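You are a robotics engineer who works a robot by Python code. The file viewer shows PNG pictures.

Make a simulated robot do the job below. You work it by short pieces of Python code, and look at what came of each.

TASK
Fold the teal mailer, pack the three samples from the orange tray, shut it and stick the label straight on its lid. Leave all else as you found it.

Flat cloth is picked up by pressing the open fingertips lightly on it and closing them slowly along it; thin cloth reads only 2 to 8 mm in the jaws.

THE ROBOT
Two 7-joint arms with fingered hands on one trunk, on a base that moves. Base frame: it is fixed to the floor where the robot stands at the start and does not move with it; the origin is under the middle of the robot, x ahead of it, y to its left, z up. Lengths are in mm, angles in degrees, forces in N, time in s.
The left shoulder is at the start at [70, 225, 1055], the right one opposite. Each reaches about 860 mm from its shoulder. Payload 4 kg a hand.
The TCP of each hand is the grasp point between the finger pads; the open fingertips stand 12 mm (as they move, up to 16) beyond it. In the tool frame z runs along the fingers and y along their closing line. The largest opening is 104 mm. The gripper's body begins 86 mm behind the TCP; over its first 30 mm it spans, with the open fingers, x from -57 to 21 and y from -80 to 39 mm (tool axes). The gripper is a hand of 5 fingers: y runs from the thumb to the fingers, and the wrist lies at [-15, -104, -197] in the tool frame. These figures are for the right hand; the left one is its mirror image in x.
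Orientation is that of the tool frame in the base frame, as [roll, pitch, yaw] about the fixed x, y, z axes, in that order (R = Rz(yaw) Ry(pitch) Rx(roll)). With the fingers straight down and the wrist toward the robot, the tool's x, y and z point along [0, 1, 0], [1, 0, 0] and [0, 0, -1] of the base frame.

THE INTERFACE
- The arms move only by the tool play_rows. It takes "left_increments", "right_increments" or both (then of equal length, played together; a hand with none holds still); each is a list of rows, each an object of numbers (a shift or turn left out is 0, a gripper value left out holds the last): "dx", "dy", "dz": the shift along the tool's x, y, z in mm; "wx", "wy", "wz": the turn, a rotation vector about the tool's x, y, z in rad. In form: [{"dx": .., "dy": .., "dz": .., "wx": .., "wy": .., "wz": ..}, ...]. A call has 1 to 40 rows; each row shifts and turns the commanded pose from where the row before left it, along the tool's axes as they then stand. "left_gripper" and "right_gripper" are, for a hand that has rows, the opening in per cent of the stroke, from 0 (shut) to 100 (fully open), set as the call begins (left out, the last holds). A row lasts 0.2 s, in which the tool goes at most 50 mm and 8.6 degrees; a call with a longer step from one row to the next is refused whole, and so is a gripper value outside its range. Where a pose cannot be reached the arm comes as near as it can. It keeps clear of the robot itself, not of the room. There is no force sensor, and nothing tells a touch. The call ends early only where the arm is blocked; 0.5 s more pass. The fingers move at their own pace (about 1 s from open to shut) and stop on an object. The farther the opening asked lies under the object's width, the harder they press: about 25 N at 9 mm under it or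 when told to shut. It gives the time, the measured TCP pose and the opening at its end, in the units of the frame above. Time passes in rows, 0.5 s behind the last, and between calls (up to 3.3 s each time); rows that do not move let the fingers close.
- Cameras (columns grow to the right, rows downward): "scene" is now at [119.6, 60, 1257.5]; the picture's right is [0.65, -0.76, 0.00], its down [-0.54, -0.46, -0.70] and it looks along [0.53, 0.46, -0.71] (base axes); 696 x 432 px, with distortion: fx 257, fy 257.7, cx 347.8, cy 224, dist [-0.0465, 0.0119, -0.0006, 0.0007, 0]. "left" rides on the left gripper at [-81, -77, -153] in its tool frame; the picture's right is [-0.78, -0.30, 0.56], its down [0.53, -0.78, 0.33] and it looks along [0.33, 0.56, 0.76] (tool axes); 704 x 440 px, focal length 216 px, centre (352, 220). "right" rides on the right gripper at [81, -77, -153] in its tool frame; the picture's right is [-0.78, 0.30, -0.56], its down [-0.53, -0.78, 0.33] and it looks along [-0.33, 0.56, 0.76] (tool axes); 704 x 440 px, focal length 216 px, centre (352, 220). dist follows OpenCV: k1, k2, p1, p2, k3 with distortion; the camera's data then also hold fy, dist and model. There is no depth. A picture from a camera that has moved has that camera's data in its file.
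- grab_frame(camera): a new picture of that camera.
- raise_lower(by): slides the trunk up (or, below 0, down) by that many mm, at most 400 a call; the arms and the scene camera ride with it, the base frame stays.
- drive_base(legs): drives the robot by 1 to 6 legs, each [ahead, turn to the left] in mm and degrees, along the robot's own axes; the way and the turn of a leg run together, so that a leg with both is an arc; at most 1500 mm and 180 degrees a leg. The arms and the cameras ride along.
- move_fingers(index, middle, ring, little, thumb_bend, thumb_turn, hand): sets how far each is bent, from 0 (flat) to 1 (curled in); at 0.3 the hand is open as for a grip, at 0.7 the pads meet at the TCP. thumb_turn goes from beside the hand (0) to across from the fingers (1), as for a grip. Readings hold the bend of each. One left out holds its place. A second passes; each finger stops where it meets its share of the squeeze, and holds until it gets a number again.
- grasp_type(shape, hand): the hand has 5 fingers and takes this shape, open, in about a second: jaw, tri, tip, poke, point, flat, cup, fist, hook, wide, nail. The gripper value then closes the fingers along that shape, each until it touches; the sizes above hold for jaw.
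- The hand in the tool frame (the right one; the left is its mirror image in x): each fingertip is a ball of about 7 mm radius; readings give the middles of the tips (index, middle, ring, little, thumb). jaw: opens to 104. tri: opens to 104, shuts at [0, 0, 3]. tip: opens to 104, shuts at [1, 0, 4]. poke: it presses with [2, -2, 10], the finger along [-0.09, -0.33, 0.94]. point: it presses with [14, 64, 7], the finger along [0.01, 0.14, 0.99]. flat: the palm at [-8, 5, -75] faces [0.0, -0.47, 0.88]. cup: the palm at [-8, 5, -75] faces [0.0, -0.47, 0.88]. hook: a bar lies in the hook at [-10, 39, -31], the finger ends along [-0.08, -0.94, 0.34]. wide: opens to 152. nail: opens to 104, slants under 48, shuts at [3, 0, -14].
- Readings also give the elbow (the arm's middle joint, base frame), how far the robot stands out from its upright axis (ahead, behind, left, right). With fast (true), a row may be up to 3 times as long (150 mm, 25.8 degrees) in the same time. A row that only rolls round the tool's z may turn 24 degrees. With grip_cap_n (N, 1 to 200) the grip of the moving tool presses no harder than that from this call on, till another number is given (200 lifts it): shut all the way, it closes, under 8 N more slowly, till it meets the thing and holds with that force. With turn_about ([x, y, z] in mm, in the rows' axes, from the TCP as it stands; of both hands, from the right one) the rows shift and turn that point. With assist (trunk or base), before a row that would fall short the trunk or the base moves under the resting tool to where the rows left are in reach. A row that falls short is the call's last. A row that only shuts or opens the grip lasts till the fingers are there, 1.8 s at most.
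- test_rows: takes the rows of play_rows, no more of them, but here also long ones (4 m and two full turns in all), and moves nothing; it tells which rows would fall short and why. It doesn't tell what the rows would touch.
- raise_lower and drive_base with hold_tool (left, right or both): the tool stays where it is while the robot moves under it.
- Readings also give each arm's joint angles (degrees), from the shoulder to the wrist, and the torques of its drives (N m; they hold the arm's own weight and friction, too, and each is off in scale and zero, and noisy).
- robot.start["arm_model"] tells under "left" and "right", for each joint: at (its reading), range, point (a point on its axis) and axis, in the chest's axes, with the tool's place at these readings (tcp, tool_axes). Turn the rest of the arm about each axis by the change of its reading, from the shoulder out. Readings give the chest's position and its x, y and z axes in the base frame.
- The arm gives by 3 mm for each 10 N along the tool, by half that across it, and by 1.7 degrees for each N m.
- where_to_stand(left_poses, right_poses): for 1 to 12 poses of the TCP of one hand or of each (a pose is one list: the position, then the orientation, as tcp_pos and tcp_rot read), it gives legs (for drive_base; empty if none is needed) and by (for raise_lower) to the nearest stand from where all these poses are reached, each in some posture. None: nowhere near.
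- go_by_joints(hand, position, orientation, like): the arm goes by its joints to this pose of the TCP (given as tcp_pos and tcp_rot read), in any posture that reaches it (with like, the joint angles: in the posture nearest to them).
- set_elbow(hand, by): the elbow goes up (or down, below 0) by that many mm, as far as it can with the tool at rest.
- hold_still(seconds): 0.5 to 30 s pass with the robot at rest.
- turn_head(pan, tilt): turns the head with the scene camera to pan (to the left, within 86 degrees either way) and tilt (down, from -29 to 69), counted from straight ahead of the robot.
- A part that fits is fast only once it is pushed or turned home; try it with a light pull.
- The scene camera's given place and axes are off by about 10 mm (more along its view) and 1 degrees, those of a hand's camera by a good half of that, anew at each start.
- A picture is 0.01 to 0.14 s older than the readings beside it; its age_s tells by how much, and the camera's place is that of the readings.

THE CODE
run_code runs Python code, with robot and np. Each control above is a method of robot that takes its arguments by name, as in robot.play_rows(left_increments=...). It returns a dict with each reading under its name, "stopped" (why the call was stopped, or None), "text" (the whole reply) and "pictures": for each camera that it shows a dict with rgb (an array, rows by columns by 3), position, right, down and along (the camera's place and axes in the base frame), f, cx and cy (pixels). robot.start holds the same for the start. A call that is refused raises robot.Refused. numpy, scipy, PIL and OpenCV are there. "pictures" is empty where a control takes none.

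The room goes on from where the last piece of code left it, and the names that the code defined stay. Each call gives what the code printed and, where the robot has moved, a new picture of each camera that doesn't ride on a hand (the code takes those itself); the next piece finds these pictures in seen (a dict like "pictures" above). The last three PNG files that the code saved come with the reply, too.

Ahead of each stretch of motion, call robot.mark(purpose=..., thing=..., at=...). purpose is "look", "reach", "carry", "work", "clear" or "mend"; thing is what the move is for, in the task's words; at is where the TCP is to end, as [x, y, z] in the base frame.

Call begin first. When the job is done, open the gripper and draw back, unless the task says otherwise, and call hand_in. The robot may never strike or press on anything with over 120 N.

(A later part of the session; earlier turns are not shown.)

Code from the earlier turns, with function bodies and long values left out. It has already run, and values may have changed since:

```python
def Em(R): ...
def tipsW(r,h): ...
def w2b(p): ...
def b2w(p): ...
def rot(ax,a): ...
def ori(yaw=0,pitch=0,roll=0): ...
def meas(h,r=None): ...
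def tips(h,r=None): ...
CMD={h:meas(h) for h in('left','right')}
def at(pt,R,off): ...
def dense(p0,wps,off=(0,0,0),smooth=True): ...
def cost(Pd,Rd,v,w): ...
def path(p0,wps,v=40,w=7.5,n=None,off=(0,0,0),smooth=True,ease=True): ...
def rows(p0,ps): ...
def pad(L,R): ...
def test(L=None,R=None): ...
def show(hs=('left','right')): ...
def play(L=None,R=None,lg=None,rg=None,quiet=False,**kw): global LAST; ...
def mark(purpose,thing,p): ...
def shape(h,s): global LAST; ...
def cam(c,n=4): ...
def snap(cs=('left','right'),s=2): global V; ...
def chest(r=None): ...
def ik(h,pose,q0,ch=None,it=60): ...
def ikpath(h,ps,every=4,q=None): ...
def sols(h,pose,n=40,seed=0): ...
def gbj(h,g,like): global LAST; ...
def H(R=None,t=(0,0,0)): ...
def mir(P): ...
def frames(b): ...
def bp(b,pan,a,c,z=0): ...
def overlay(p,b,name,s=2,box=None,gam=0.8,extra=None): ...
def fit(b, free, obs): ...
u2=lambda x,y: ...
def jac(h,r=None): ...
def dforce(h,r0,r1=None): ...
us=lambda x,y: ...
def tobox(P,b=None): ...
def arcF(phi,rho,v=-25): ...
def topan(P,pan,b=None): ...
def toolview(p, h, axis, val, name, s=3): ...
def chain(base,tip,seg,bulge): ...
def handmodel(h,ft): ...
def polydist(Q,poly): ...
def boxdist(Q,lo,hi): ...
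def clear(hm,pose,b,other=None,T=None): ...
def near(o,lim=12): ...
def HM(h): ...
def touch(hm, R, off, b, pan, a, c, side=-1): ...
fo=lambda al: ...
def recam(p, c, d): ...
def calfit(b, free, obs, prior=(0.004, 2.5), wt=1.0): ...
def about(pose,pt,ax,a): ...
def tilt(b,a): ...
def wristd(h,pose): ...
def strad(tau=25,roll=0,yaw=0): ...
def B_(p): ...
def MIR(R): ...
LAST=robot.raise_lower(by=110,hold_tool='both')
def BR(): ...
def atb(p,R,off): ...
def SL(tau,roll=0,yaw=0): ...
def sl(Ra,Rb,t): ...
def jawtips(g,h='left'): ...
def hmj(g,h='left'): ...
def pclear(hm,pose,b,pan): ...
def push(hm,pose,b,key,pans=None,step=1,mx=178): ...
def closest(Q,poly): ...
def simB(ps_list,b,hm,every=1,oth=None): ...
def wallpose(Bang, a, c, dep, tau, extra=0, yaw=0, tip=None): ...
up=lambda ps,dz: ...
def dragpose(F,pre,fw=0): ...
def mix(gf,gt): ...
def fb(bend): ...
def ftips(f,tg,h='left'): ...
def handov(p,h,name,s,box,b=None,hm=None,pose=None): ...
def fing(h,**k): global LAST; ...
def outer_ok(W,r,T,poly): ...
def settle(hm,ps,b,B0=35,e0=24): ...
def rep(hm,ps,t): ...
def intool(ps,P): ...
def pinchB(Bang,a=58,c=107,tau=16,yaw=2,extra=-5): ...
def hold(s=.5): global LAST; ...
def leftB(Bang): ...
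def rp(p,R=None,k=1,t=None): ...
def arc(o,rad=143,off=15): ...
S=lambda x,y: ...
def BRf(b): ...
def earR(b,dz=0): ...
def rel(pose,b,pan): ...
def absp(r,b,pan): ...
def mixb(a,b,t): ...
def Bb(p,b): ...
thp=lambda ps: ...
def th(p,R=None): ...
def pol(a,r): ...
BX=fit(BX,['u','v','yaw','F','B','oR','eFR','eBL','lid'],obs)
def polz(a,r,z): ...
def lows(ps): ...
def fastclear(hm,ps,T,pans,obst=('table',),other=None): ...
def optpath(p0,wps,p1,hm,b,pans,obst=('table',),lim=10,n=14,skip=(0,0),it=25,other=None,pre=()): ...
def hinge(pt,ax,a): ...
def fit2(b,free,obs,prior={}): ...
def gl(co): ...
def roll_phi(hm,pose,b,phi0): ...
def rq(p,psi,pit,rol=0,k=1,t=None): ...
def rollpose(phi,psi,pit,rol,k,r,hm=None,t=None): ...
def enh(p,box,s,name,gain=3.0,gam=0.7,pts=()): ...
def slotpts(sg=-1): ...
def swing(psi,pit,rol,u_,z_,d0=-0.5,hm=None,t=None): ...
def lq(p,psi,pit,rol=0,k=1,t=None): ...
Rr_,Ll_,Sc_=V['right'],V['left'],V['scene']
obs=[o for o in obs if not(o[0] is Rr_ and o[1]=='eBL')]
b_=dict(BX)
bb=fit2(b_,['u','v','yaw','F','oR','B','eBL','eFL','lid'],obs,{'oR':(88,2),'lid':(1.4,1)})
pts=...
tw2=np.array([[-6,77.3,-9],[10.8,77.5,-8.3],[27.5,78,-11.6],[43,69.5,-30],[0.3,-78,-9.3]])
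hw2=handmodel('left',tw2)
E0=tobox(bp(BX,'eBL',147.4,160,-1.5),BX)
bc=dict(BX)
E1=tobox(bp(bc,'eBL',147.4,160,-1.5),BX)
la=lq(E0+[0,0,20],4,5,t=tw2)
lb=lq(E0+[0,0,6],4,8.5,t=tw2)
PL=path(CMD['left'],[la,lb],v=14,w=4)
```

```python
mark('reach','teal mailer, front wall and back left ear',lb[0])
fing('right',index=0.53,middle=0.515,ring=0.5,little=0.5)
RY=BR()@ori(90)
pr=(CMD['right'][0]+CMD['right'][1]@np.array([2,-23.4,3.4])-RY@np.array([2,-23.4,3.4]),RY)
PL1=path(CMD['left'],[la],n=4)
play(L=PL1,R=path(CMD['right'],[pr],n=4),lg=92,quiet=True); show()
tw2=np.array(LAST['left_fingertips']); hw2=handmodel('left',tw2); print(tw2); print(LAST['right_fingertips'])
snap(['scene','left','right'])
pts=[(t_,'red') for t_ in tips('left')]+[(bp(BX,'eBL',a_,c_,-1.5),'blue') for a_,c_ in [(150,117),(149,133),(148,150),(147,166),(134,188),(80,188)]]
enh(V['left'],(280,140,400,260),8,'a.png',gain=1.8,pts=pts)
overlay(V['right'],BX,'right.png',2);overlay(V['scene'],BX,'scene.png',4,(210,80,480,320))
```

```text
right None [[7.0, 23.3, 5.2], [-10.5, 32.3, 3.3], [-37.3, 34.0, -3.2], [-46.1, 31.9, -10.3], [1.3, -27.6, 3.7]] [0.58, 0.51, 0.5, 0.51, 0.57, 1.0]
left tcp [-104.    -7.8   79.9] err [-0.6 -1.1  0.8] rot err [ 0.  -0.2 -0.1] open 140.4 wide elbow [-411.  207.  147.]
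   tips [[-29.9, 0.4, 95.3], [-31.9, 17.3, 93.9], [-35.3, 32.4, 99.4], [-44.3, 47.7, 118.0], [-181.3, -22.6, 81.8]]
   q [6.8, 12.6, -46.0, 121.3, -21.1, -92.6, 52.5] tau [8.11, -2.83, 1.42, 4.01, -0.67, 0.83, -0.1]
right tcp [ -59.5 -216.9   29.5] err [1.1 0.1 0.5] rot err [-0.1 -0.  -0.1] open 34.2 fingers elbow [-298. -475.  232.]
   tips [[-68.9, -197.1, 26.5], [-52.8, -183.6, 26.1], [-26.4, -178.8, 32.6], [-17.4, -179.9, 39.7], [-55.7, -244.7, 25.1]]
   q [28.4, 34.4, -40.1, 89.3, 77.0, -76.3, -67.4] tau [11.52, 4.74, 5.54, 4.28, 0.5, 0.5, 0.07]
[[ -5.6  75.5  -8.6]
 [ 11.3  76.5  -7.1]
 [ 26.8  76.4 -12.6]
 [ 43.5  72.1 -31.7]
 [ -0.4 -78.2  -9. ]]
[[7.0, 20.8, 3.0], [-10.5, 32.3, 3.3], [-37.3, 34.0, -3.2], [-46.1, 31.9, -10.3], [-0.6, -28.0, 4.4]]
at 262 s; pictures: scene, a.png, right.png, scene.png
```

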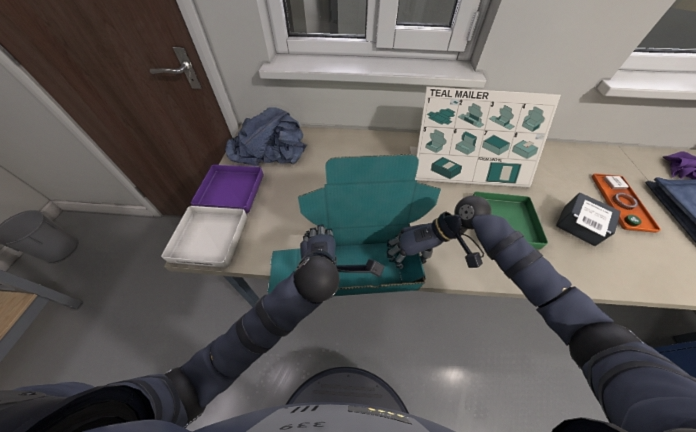

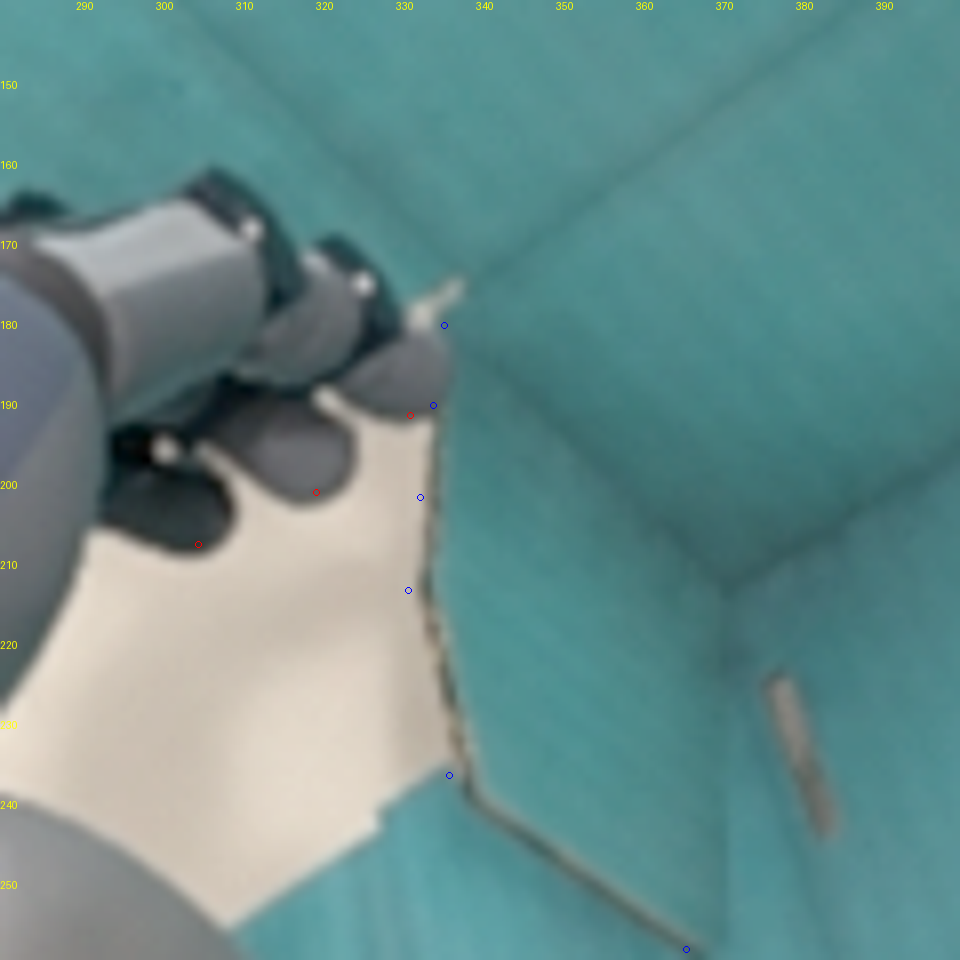

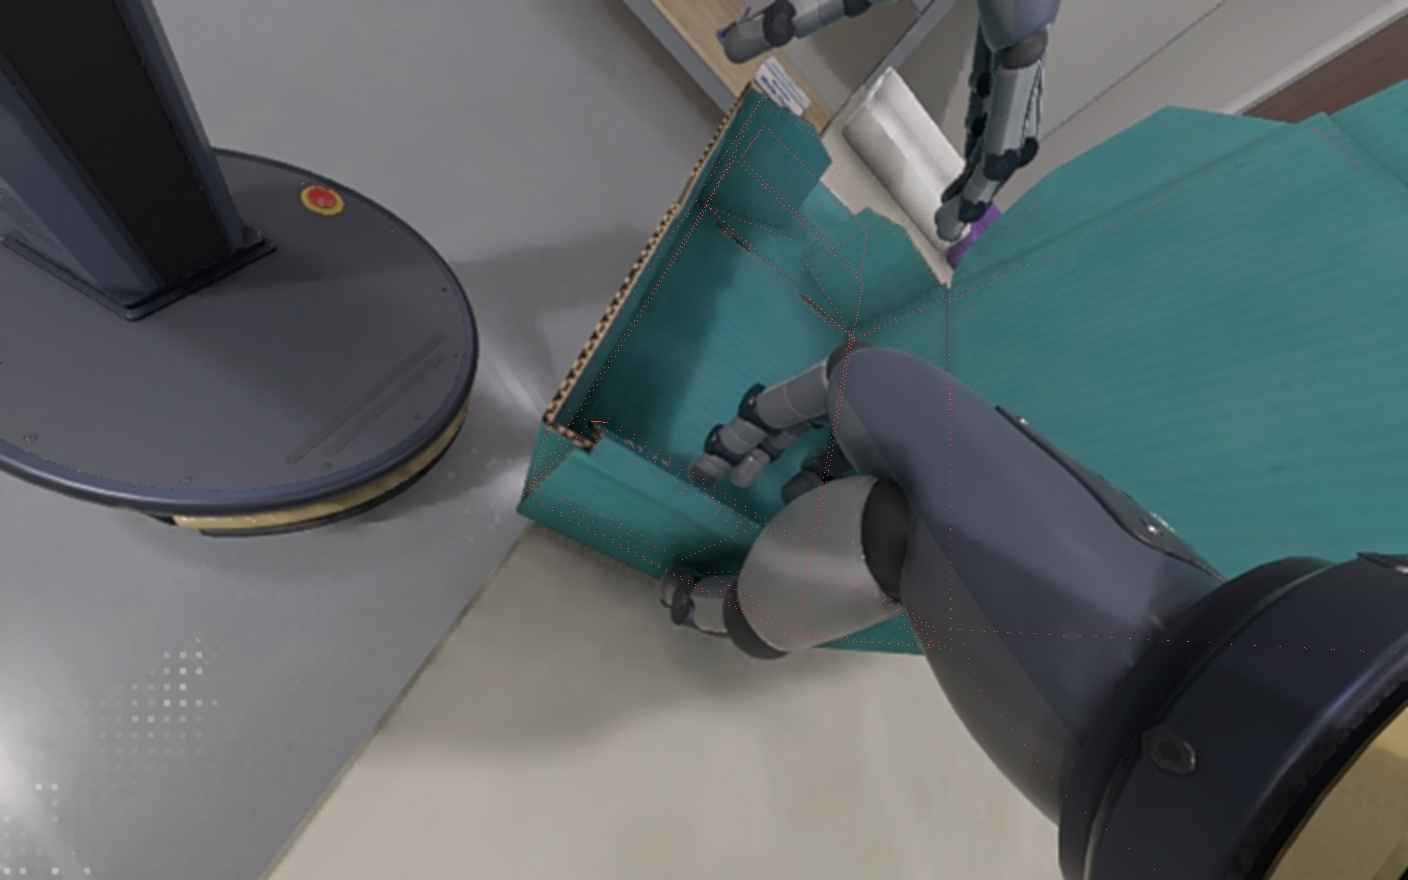

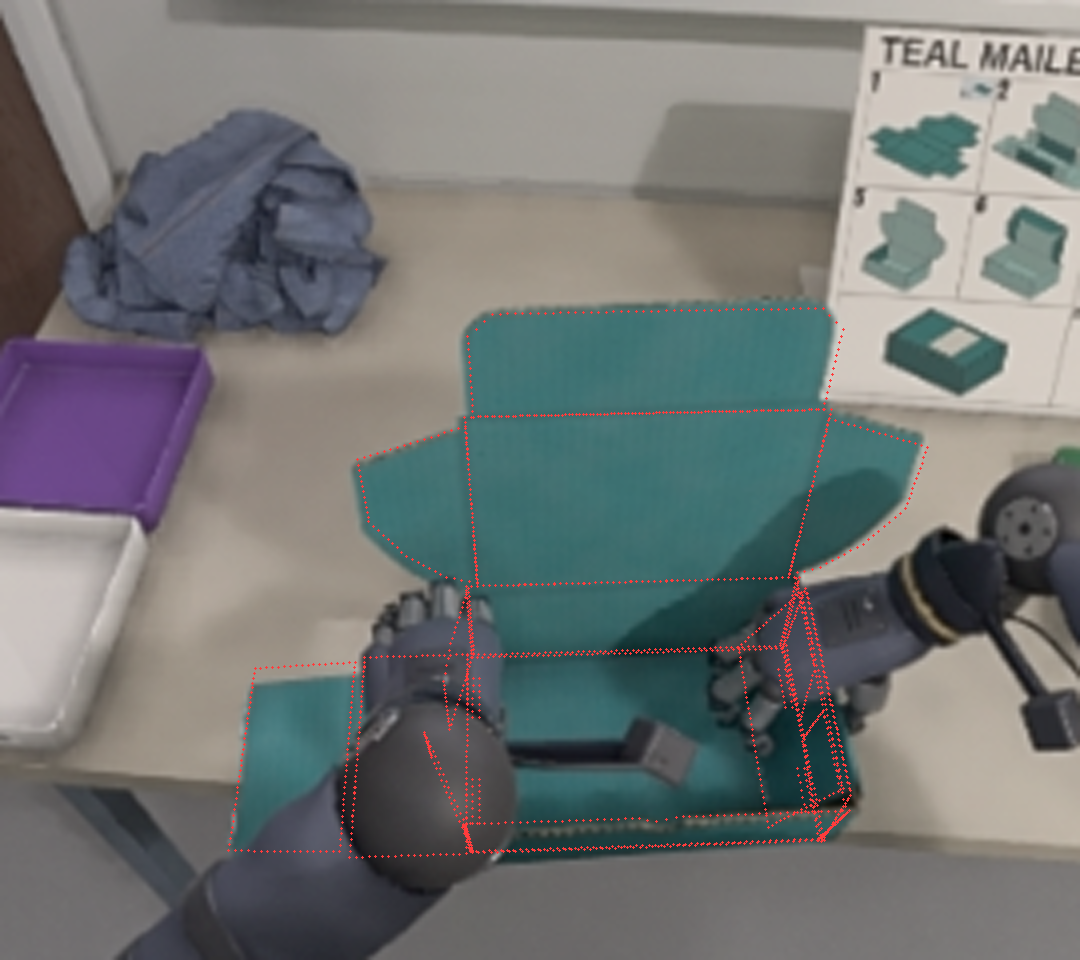

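```python
fing('right',index=0.48)
snap(['scene','left','right'])
overlay(V['left'],BX,'left.png',2);overlay(V['right'],BX,'right.png',2);overlay(V['scene'],BX,'scene.png',4,(210,80,480,320))
```

```text
right None [[6.8, 35.2, 3.9], [-12.5, 30.2, 5.1], [-37.3, 34.0, -3.2], [-46.1, 31.9, -10.3], [0.0, -29.3, 4.4]] [0.48, 0.51, 0.5, 0.51, 0.56, 1.0]
at 263 s; pictures: scene, left.png, right.png, scene.png
```

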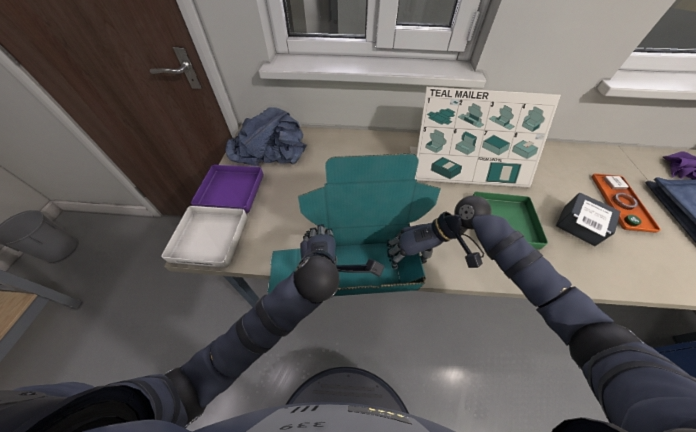

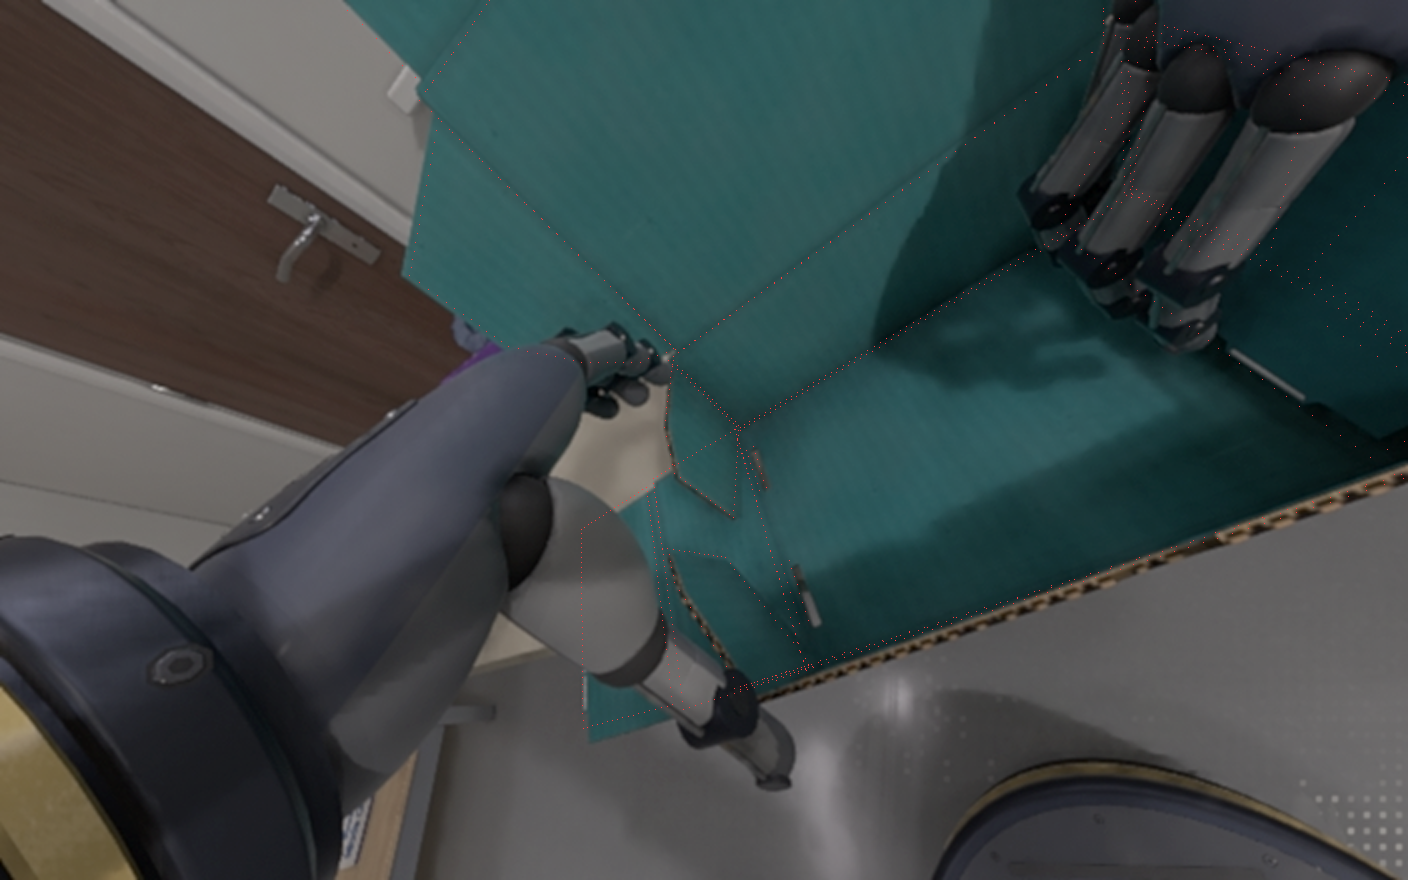

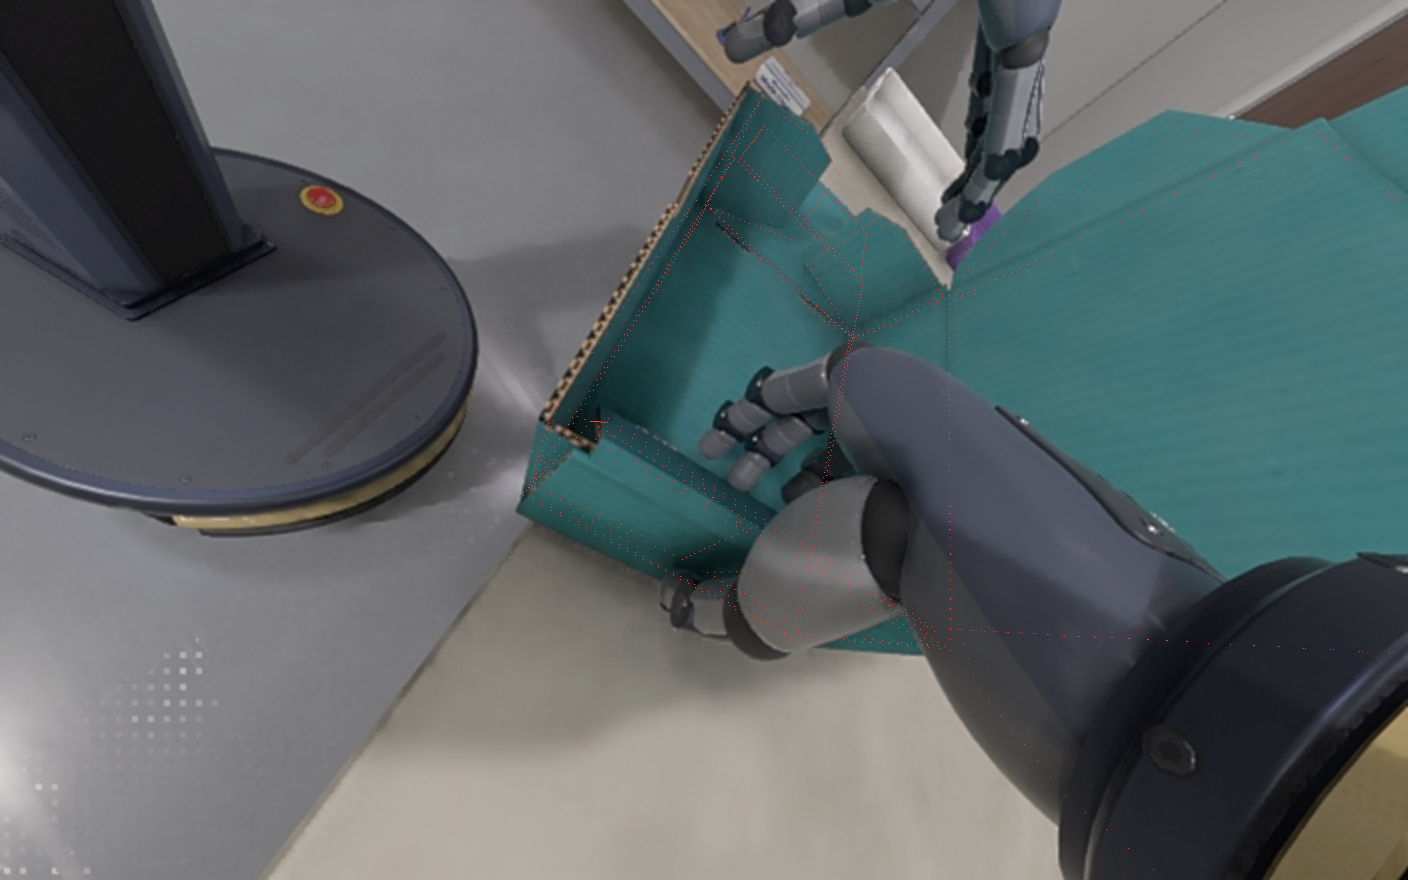

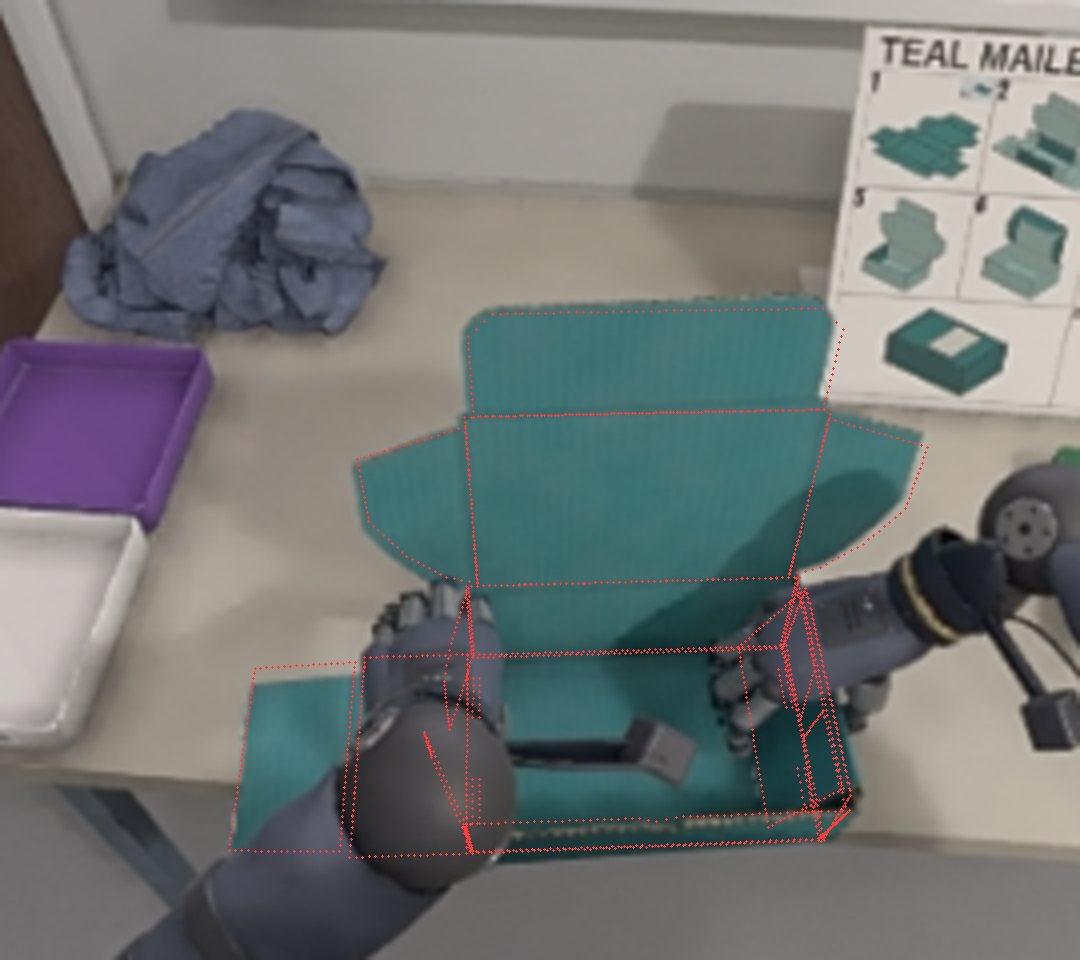

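```python
Rr_,Ll_,Sc_=V['right'],V['left'],V['scene']
obs=[(Rr_,'F',-152,117,-1.5,u2(751,82)),(Rr_,'F',-152,-117,-1.5,u2(543,419)),(Rr_,'oR',-77,-120,-3,u2(518,511)),(Rr_,'oR',-77,-197,-3,u2(579,448)),(Rr_,'dL',271,176,0,u2(1168,109)),(Rr_,'B',153,117,0,u2(951,286)),(Rr_,'iR',-70,-278,-3,u2(600,405)),
(Ll_,'B',153,117,0,u2(672,354)),(Ll_,'eBL',134,188,-1.5,u2(677,477)),(Ll_,'eBL',147,166,-1.5,u2(666,424)),(Ll_,'eBL',80,188,-1.5,u2(734,518)),(Ll_,'dL',271,176,0,u2(402,274)),(Ll_,'base',76.5,117,0,u2(741,426)),(Ll_,'eFL',-134,188,-1.5,u2(669,556)),(Ll_,'iL',-70,278,0,u2(589,742)),(Ll_,'iR',-70,-278,-3,u2(1379,438)),
(Sc_,'dL',271,176,0,S(353,464)),(Sc_,'dR',271,-176,0,S(922,432)),(Sc_,'iL',70,278,0,S(251,684)),(Sc_,'lid',302,-109,0,S(820,397)),(Sc_,'lid',302,109,0,S(461,417)),(Sc_,'F',-152,-117,-1.5,S(853,815))]
bb=fit2(BX,['u','v','yaw','F','oR','B','eBL','eFL','lid','iR'],obs,{'oR':(88,2),'lid':(1.4,1)})
BX.update(bb); print(np.round(tobox(tips('right'),BX),1)); print(np.round(tobox(tips('left'),BX),1))
pts=[(t_,'red') for t_ in tips('left')]+[(bp(BX,'eBL',a_,c_,-1.5),'blue') for a_,c_ in [(150,117),(149,133),(148,150),(147,166),(134,188),(80,188)]]
enh(V['left'],(280,140,400,260),8,'a.png',gain=1.8,pts=pts)
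E0=tobox(bp(BX,'eBL',147.4,159,-1.5),BX); print('E0',E0)
```

```text
{'u': -62.1, 'v': -115.6, 'yaw': 8.1, 'F': 80.1, 'oR': 88.6, 'B': 80.1, 'eBL': 78.2, 'eFL': 67.7, 'lid': 3.3, 'iR': 75.2} res [4.4 1.7 0.2 4.5 6.2 4.1 7.3 4.5 0.7 2.6 1.9 4.2 2.5 1.4 1.  7.3 1.  2.5
 2.  3.4 1.1 1.1]
[[ -17.6  -65.2   26.6]
 [   1.6  -70.7   25.4]
 [  26.5  -67.6   33.7]
 [  35.2  -69.9   40.8]
 [ -12.5 -129.9   26.3]]
[[  48.3  110.2   96.6]
 [  48.7  127.2   95.2]
 [  47.4  142.6  100.6]
 [  40.7  159.1  119.2]
 [-104.9  108.7   83.1]]
E0 [ 48.18953467 125.58883418  75.41267438]
at 263 s; pictures: a.png
```

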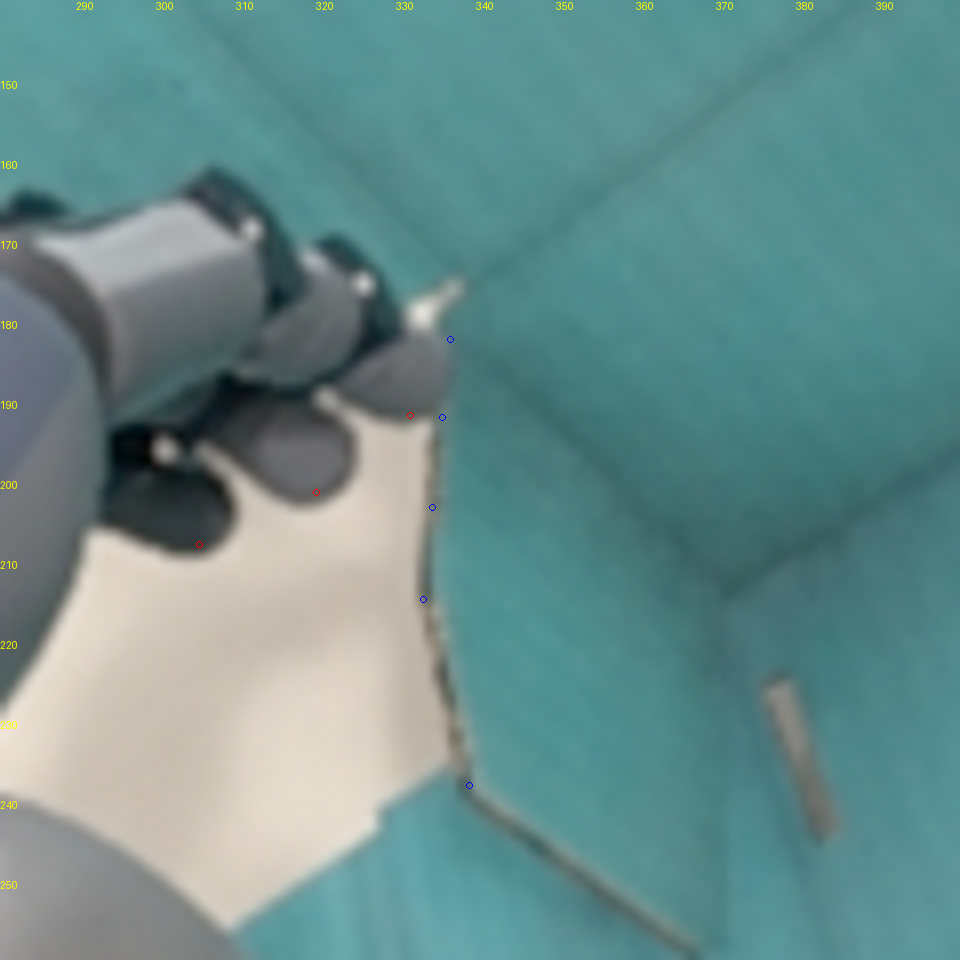

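```python
def earpt(B_deg,pen):
    b_=dict(BX); b_['B']=B_deg
    return tobox(bp(b_,'eBL',147.4,159,-1.5),BX)+np.array([-3,-0.8,6.5-pen])
Wl=[lq(earpt(80,0),4,7,t=tw2),lq(earpt(81.5,2.5),4,7,t=tw2),lq(earpt(85,3),4,7,t=tw2),lq(earpt(90,3.5),4,7,t=tw2)]
PL=path(CMD['left'],Wl[:1],n=3,ease=False)+path(Wl[0],Wl[1:],n=6)
for p in PL: print(np.round(tobox((p[1]@tw2.T).T+p[0],BX),1)[[1,4]].tolist())
rL1=LAST
mark('work','teal mailer, back wall',PL[-1][0])
play(L=PL,quiet=True); show(['left']); dforce('left',rL1)
print(np.round(tobox(tips('left'),BX),1)); print(LAST['left_fingertips'])
snap(['scene','left','right']); BX['B']=89
pts=[(t_,'red') for t_ in tips('left')]+[(bp(BX,'eBL',a_,c_,-1.5),'blue') for a_,c_ in [(150,117),(149,133),(148,150),(147,166),(134,188),(80,188)]]
enh(V['left'],(280,140,400,260),8,'a.png',gain=1.8,pts=pts)
overlay(V['right'],BX,'right.png',2);overlay(V['scene'],BX,'scene.png',4,(210,80,480,320))
```

```text
[[48.1, 127.2, 89.9], [-105.2, 107.3, 76.5]]
[[46.7, 126.0, 85.9], [-106.2, 104.8, 70.8]]
[[45.3, 124.8, 82.0], [-107.3, 102.4, 65.0]]
[[44.5, 124.8, 80.2], [-108.1, 102.4, 63.2]]
[[42.2, 124.8, 77.9], [-110.4, 102.4, 60.9]]
[[39.2, 124.8, 76.5], [-113.4, 102.4, 59.5]]
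[[36.3, 124.8, 74.8], [-116.3, 102.4, 57.9]]
[[33.5, 124.8, 73.1], [-119.1, 102.4, 56.1]]
[[32.4, 124.8, 72.4], [-120.2, 102.4, 55.4]]
left tcp [-116.6  -14.6   58.2] err [ 2.  -0.3  3.2] rot err [-0.2 -0.6 -0.3] open 141.5 wide elbow [-430.  204.  141.]
   tips [[-43.4, -4.9, 76.7], [-44.3, 11.4, 77.4], [-49.7, 26.9, 80.7], [-59.7, 42.0, 98.9], [-193.6, -31.1, 56.8]]
   q [2.9, 12.8, -49.0, 119.5, -27.7, -88.4, 57.3] tau [4.31, -1.42, 0.67, 3.08, -0.16, 0.08, 0.03]
left dF on hand [ 3.4 -0.7  3.2] dtau [-3.35  1.12 -0.42 -0.93  0.61 -0.66  0.07]
[[  34.1  107.    77.7]
 [  35.5  123.2   78.4]
 [  32.4  139.3   81.7]
 [  24.5  155.6   99.9]
 [-118.3  102.2   57.8]]
[[-5.6, 75.5, -8.6], [10.5, 78.0, -9.0], [26.8, 76.4, -12.6], [43.5, 72.1, -31.7], [-0.4, -78.2, -9.0]]
at 265 s; pictures: scene, a.png, right.png, scene.png
```

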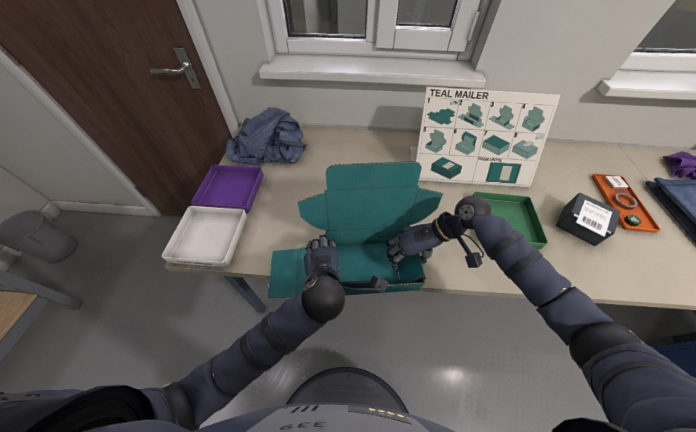

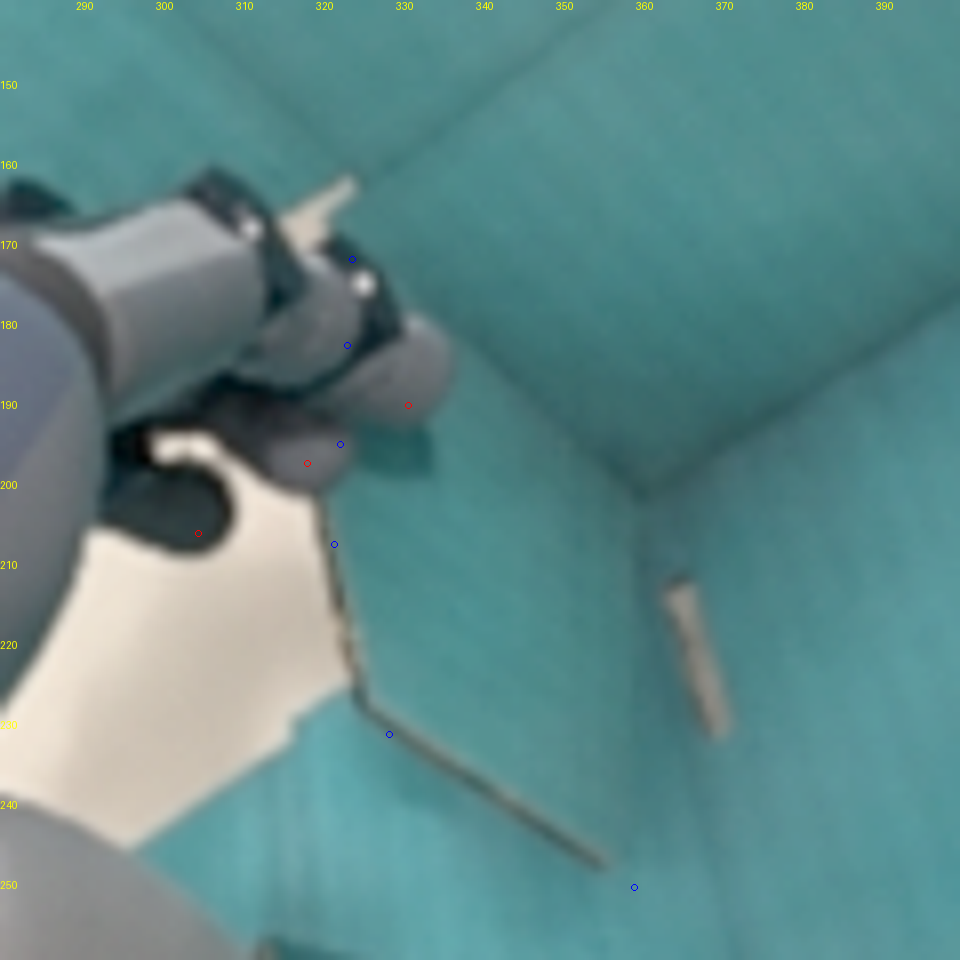

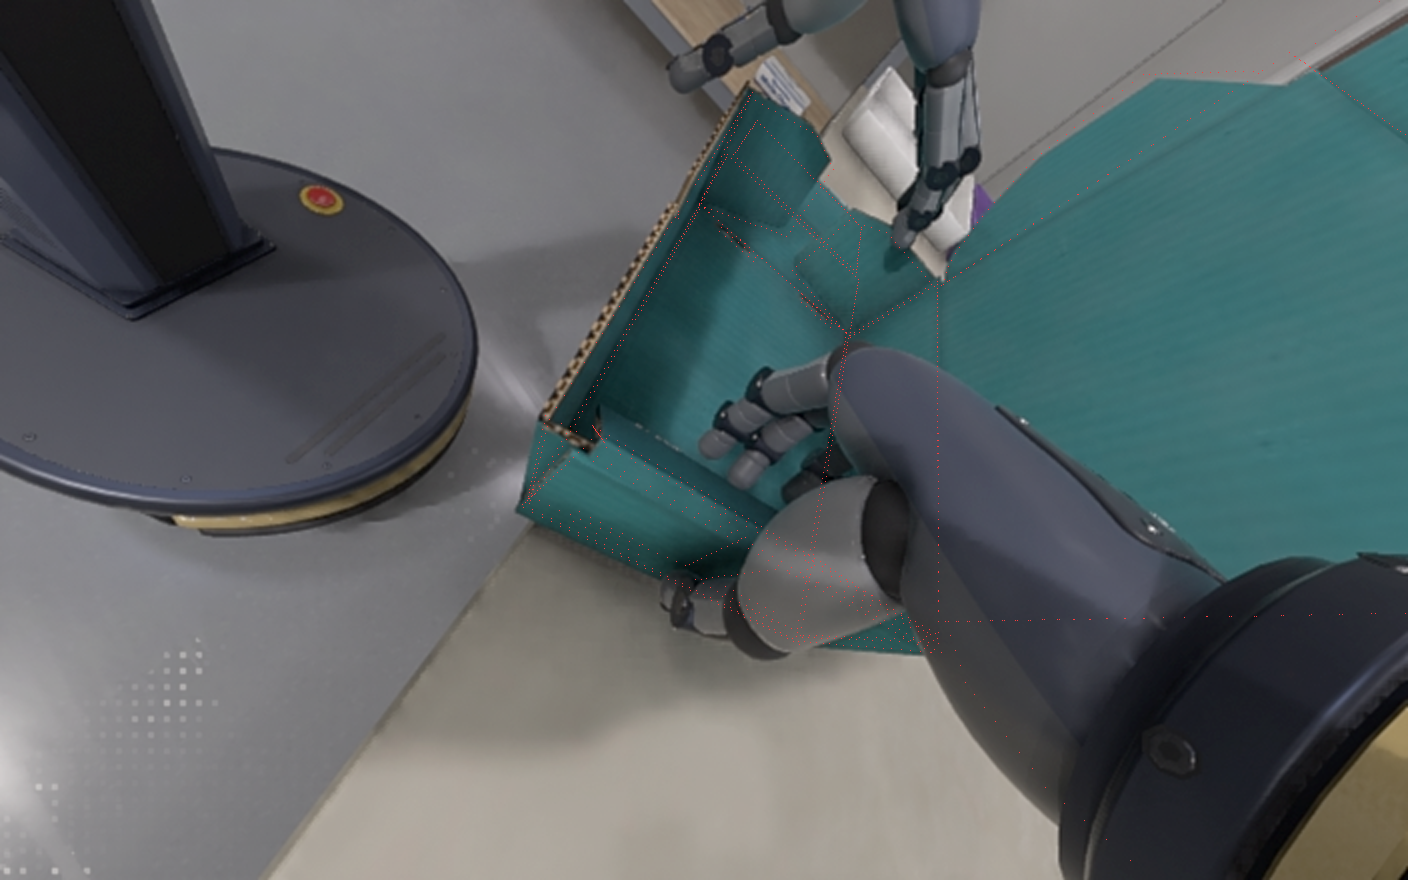

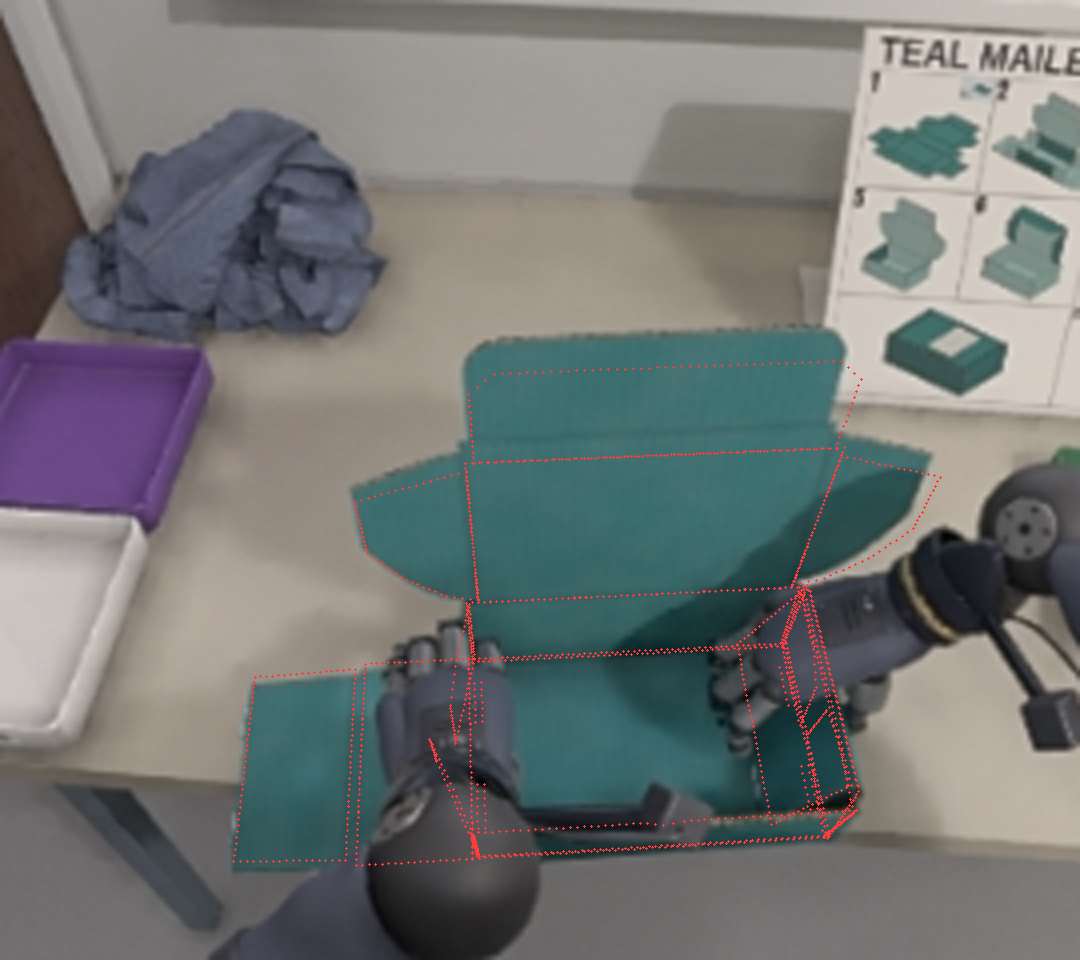

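```python
pl=(CMD['left'][0]+BR()@np.array([-4.5,0,-4.5]),CMD['left'][1])
play(L=path(CMD['left'],[pl],n=3),quiet=True); dforce('left',rL1)
print(np.round(tobox(tips('left'),BX),1))
mark('work','teal mailer, front wall',pl[0])
fing('left',thumb_bend=0.42); show(['left']); dforce('left',rL1)
print(np.round(tobox(tips('left'),BX),1)); print(LAST['left_fingertips'])
snap(['scene','left','right']); BX.update(B=88,F=88,lid=2)
pts=[(t_,'red') for t_ in tips('left')]+[(bp(BX,'eBL',a_,c_,-1.5),'blue') for a_,c_ in [(150,117),(149,133),(148,150),(147,166),(134,188),(80,188)]]
enh(V['left'],(280,140,400,260),8,'a.png',gain=1.8,pts=pts)
overlay(V['right'],BX,'right.png',2);overlay(V['scene'],BX,'scene.png',4,(210,80,480,320))
```

```text
left dF on hand [ 4.  -1.   4.8] dtau [-3.85  1.78 -0.49 -1.45  0.93 -0.91  0.05]
[[  28.6  107.6   75. ]
 [  29.4  124.3   75.5]
 [  26.8  140.    79. ]
 [  18.8  156.2   97.3]
 [-123.6  102.6   53.7]]
left None [[-5.6, 75.5, -8.6], [11.0, 77.4, -8.9], [26.8, 76.4, -12.6], [43.5, 72.1, -31.7], [16.9, -53.5, -1.6]] [0.2, 0.2, 0.18, 0.07, 0.08, 1.0]
left tcp [-122.1  -14.8   54.6] err [1.  0.1 4.1] rot err [ 0.1 -1.  -0.2] open 117.5 fingers elbow [-434.  205.  144.]
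   tips [[-49.0, -5.1, 73.6], [-50.6, 11.5, 74.2], [-55.4, 26.7, 77.7], [-65.6, 41.6, 95.9], [-177.7, -9.3, 48.7]]
   q [2.1, 13.0, -49.7, 119.5, -29.0, -87.9, 58.0] tau [3.93, -0.96, 0.77, 2.6, 0.14, -0.18, -0.03]
left dF on hand [ 4.  -1.1  4.5] dtau [-3.73  1.58 -0.32 -1.41  0.91 -0.92  0.01]
[[ 28.5 107.6  74.6]
 [ 29.3 124.3  75.2]
 [ 26.7 139.9  78.7]
 [ 18.7 156.2  96.9]
 [-99.5 121.5  49.7]]
[[-5.6, 75.5, -8.6], [11.0, 77.4, -8.9], [26.8, 76.4, -12.6], [43.5, 72.1, -31.7], [16.9, -53.5, -1.6]]
at 268 s; pictures: scene, a.png, right.png, scene.png
```

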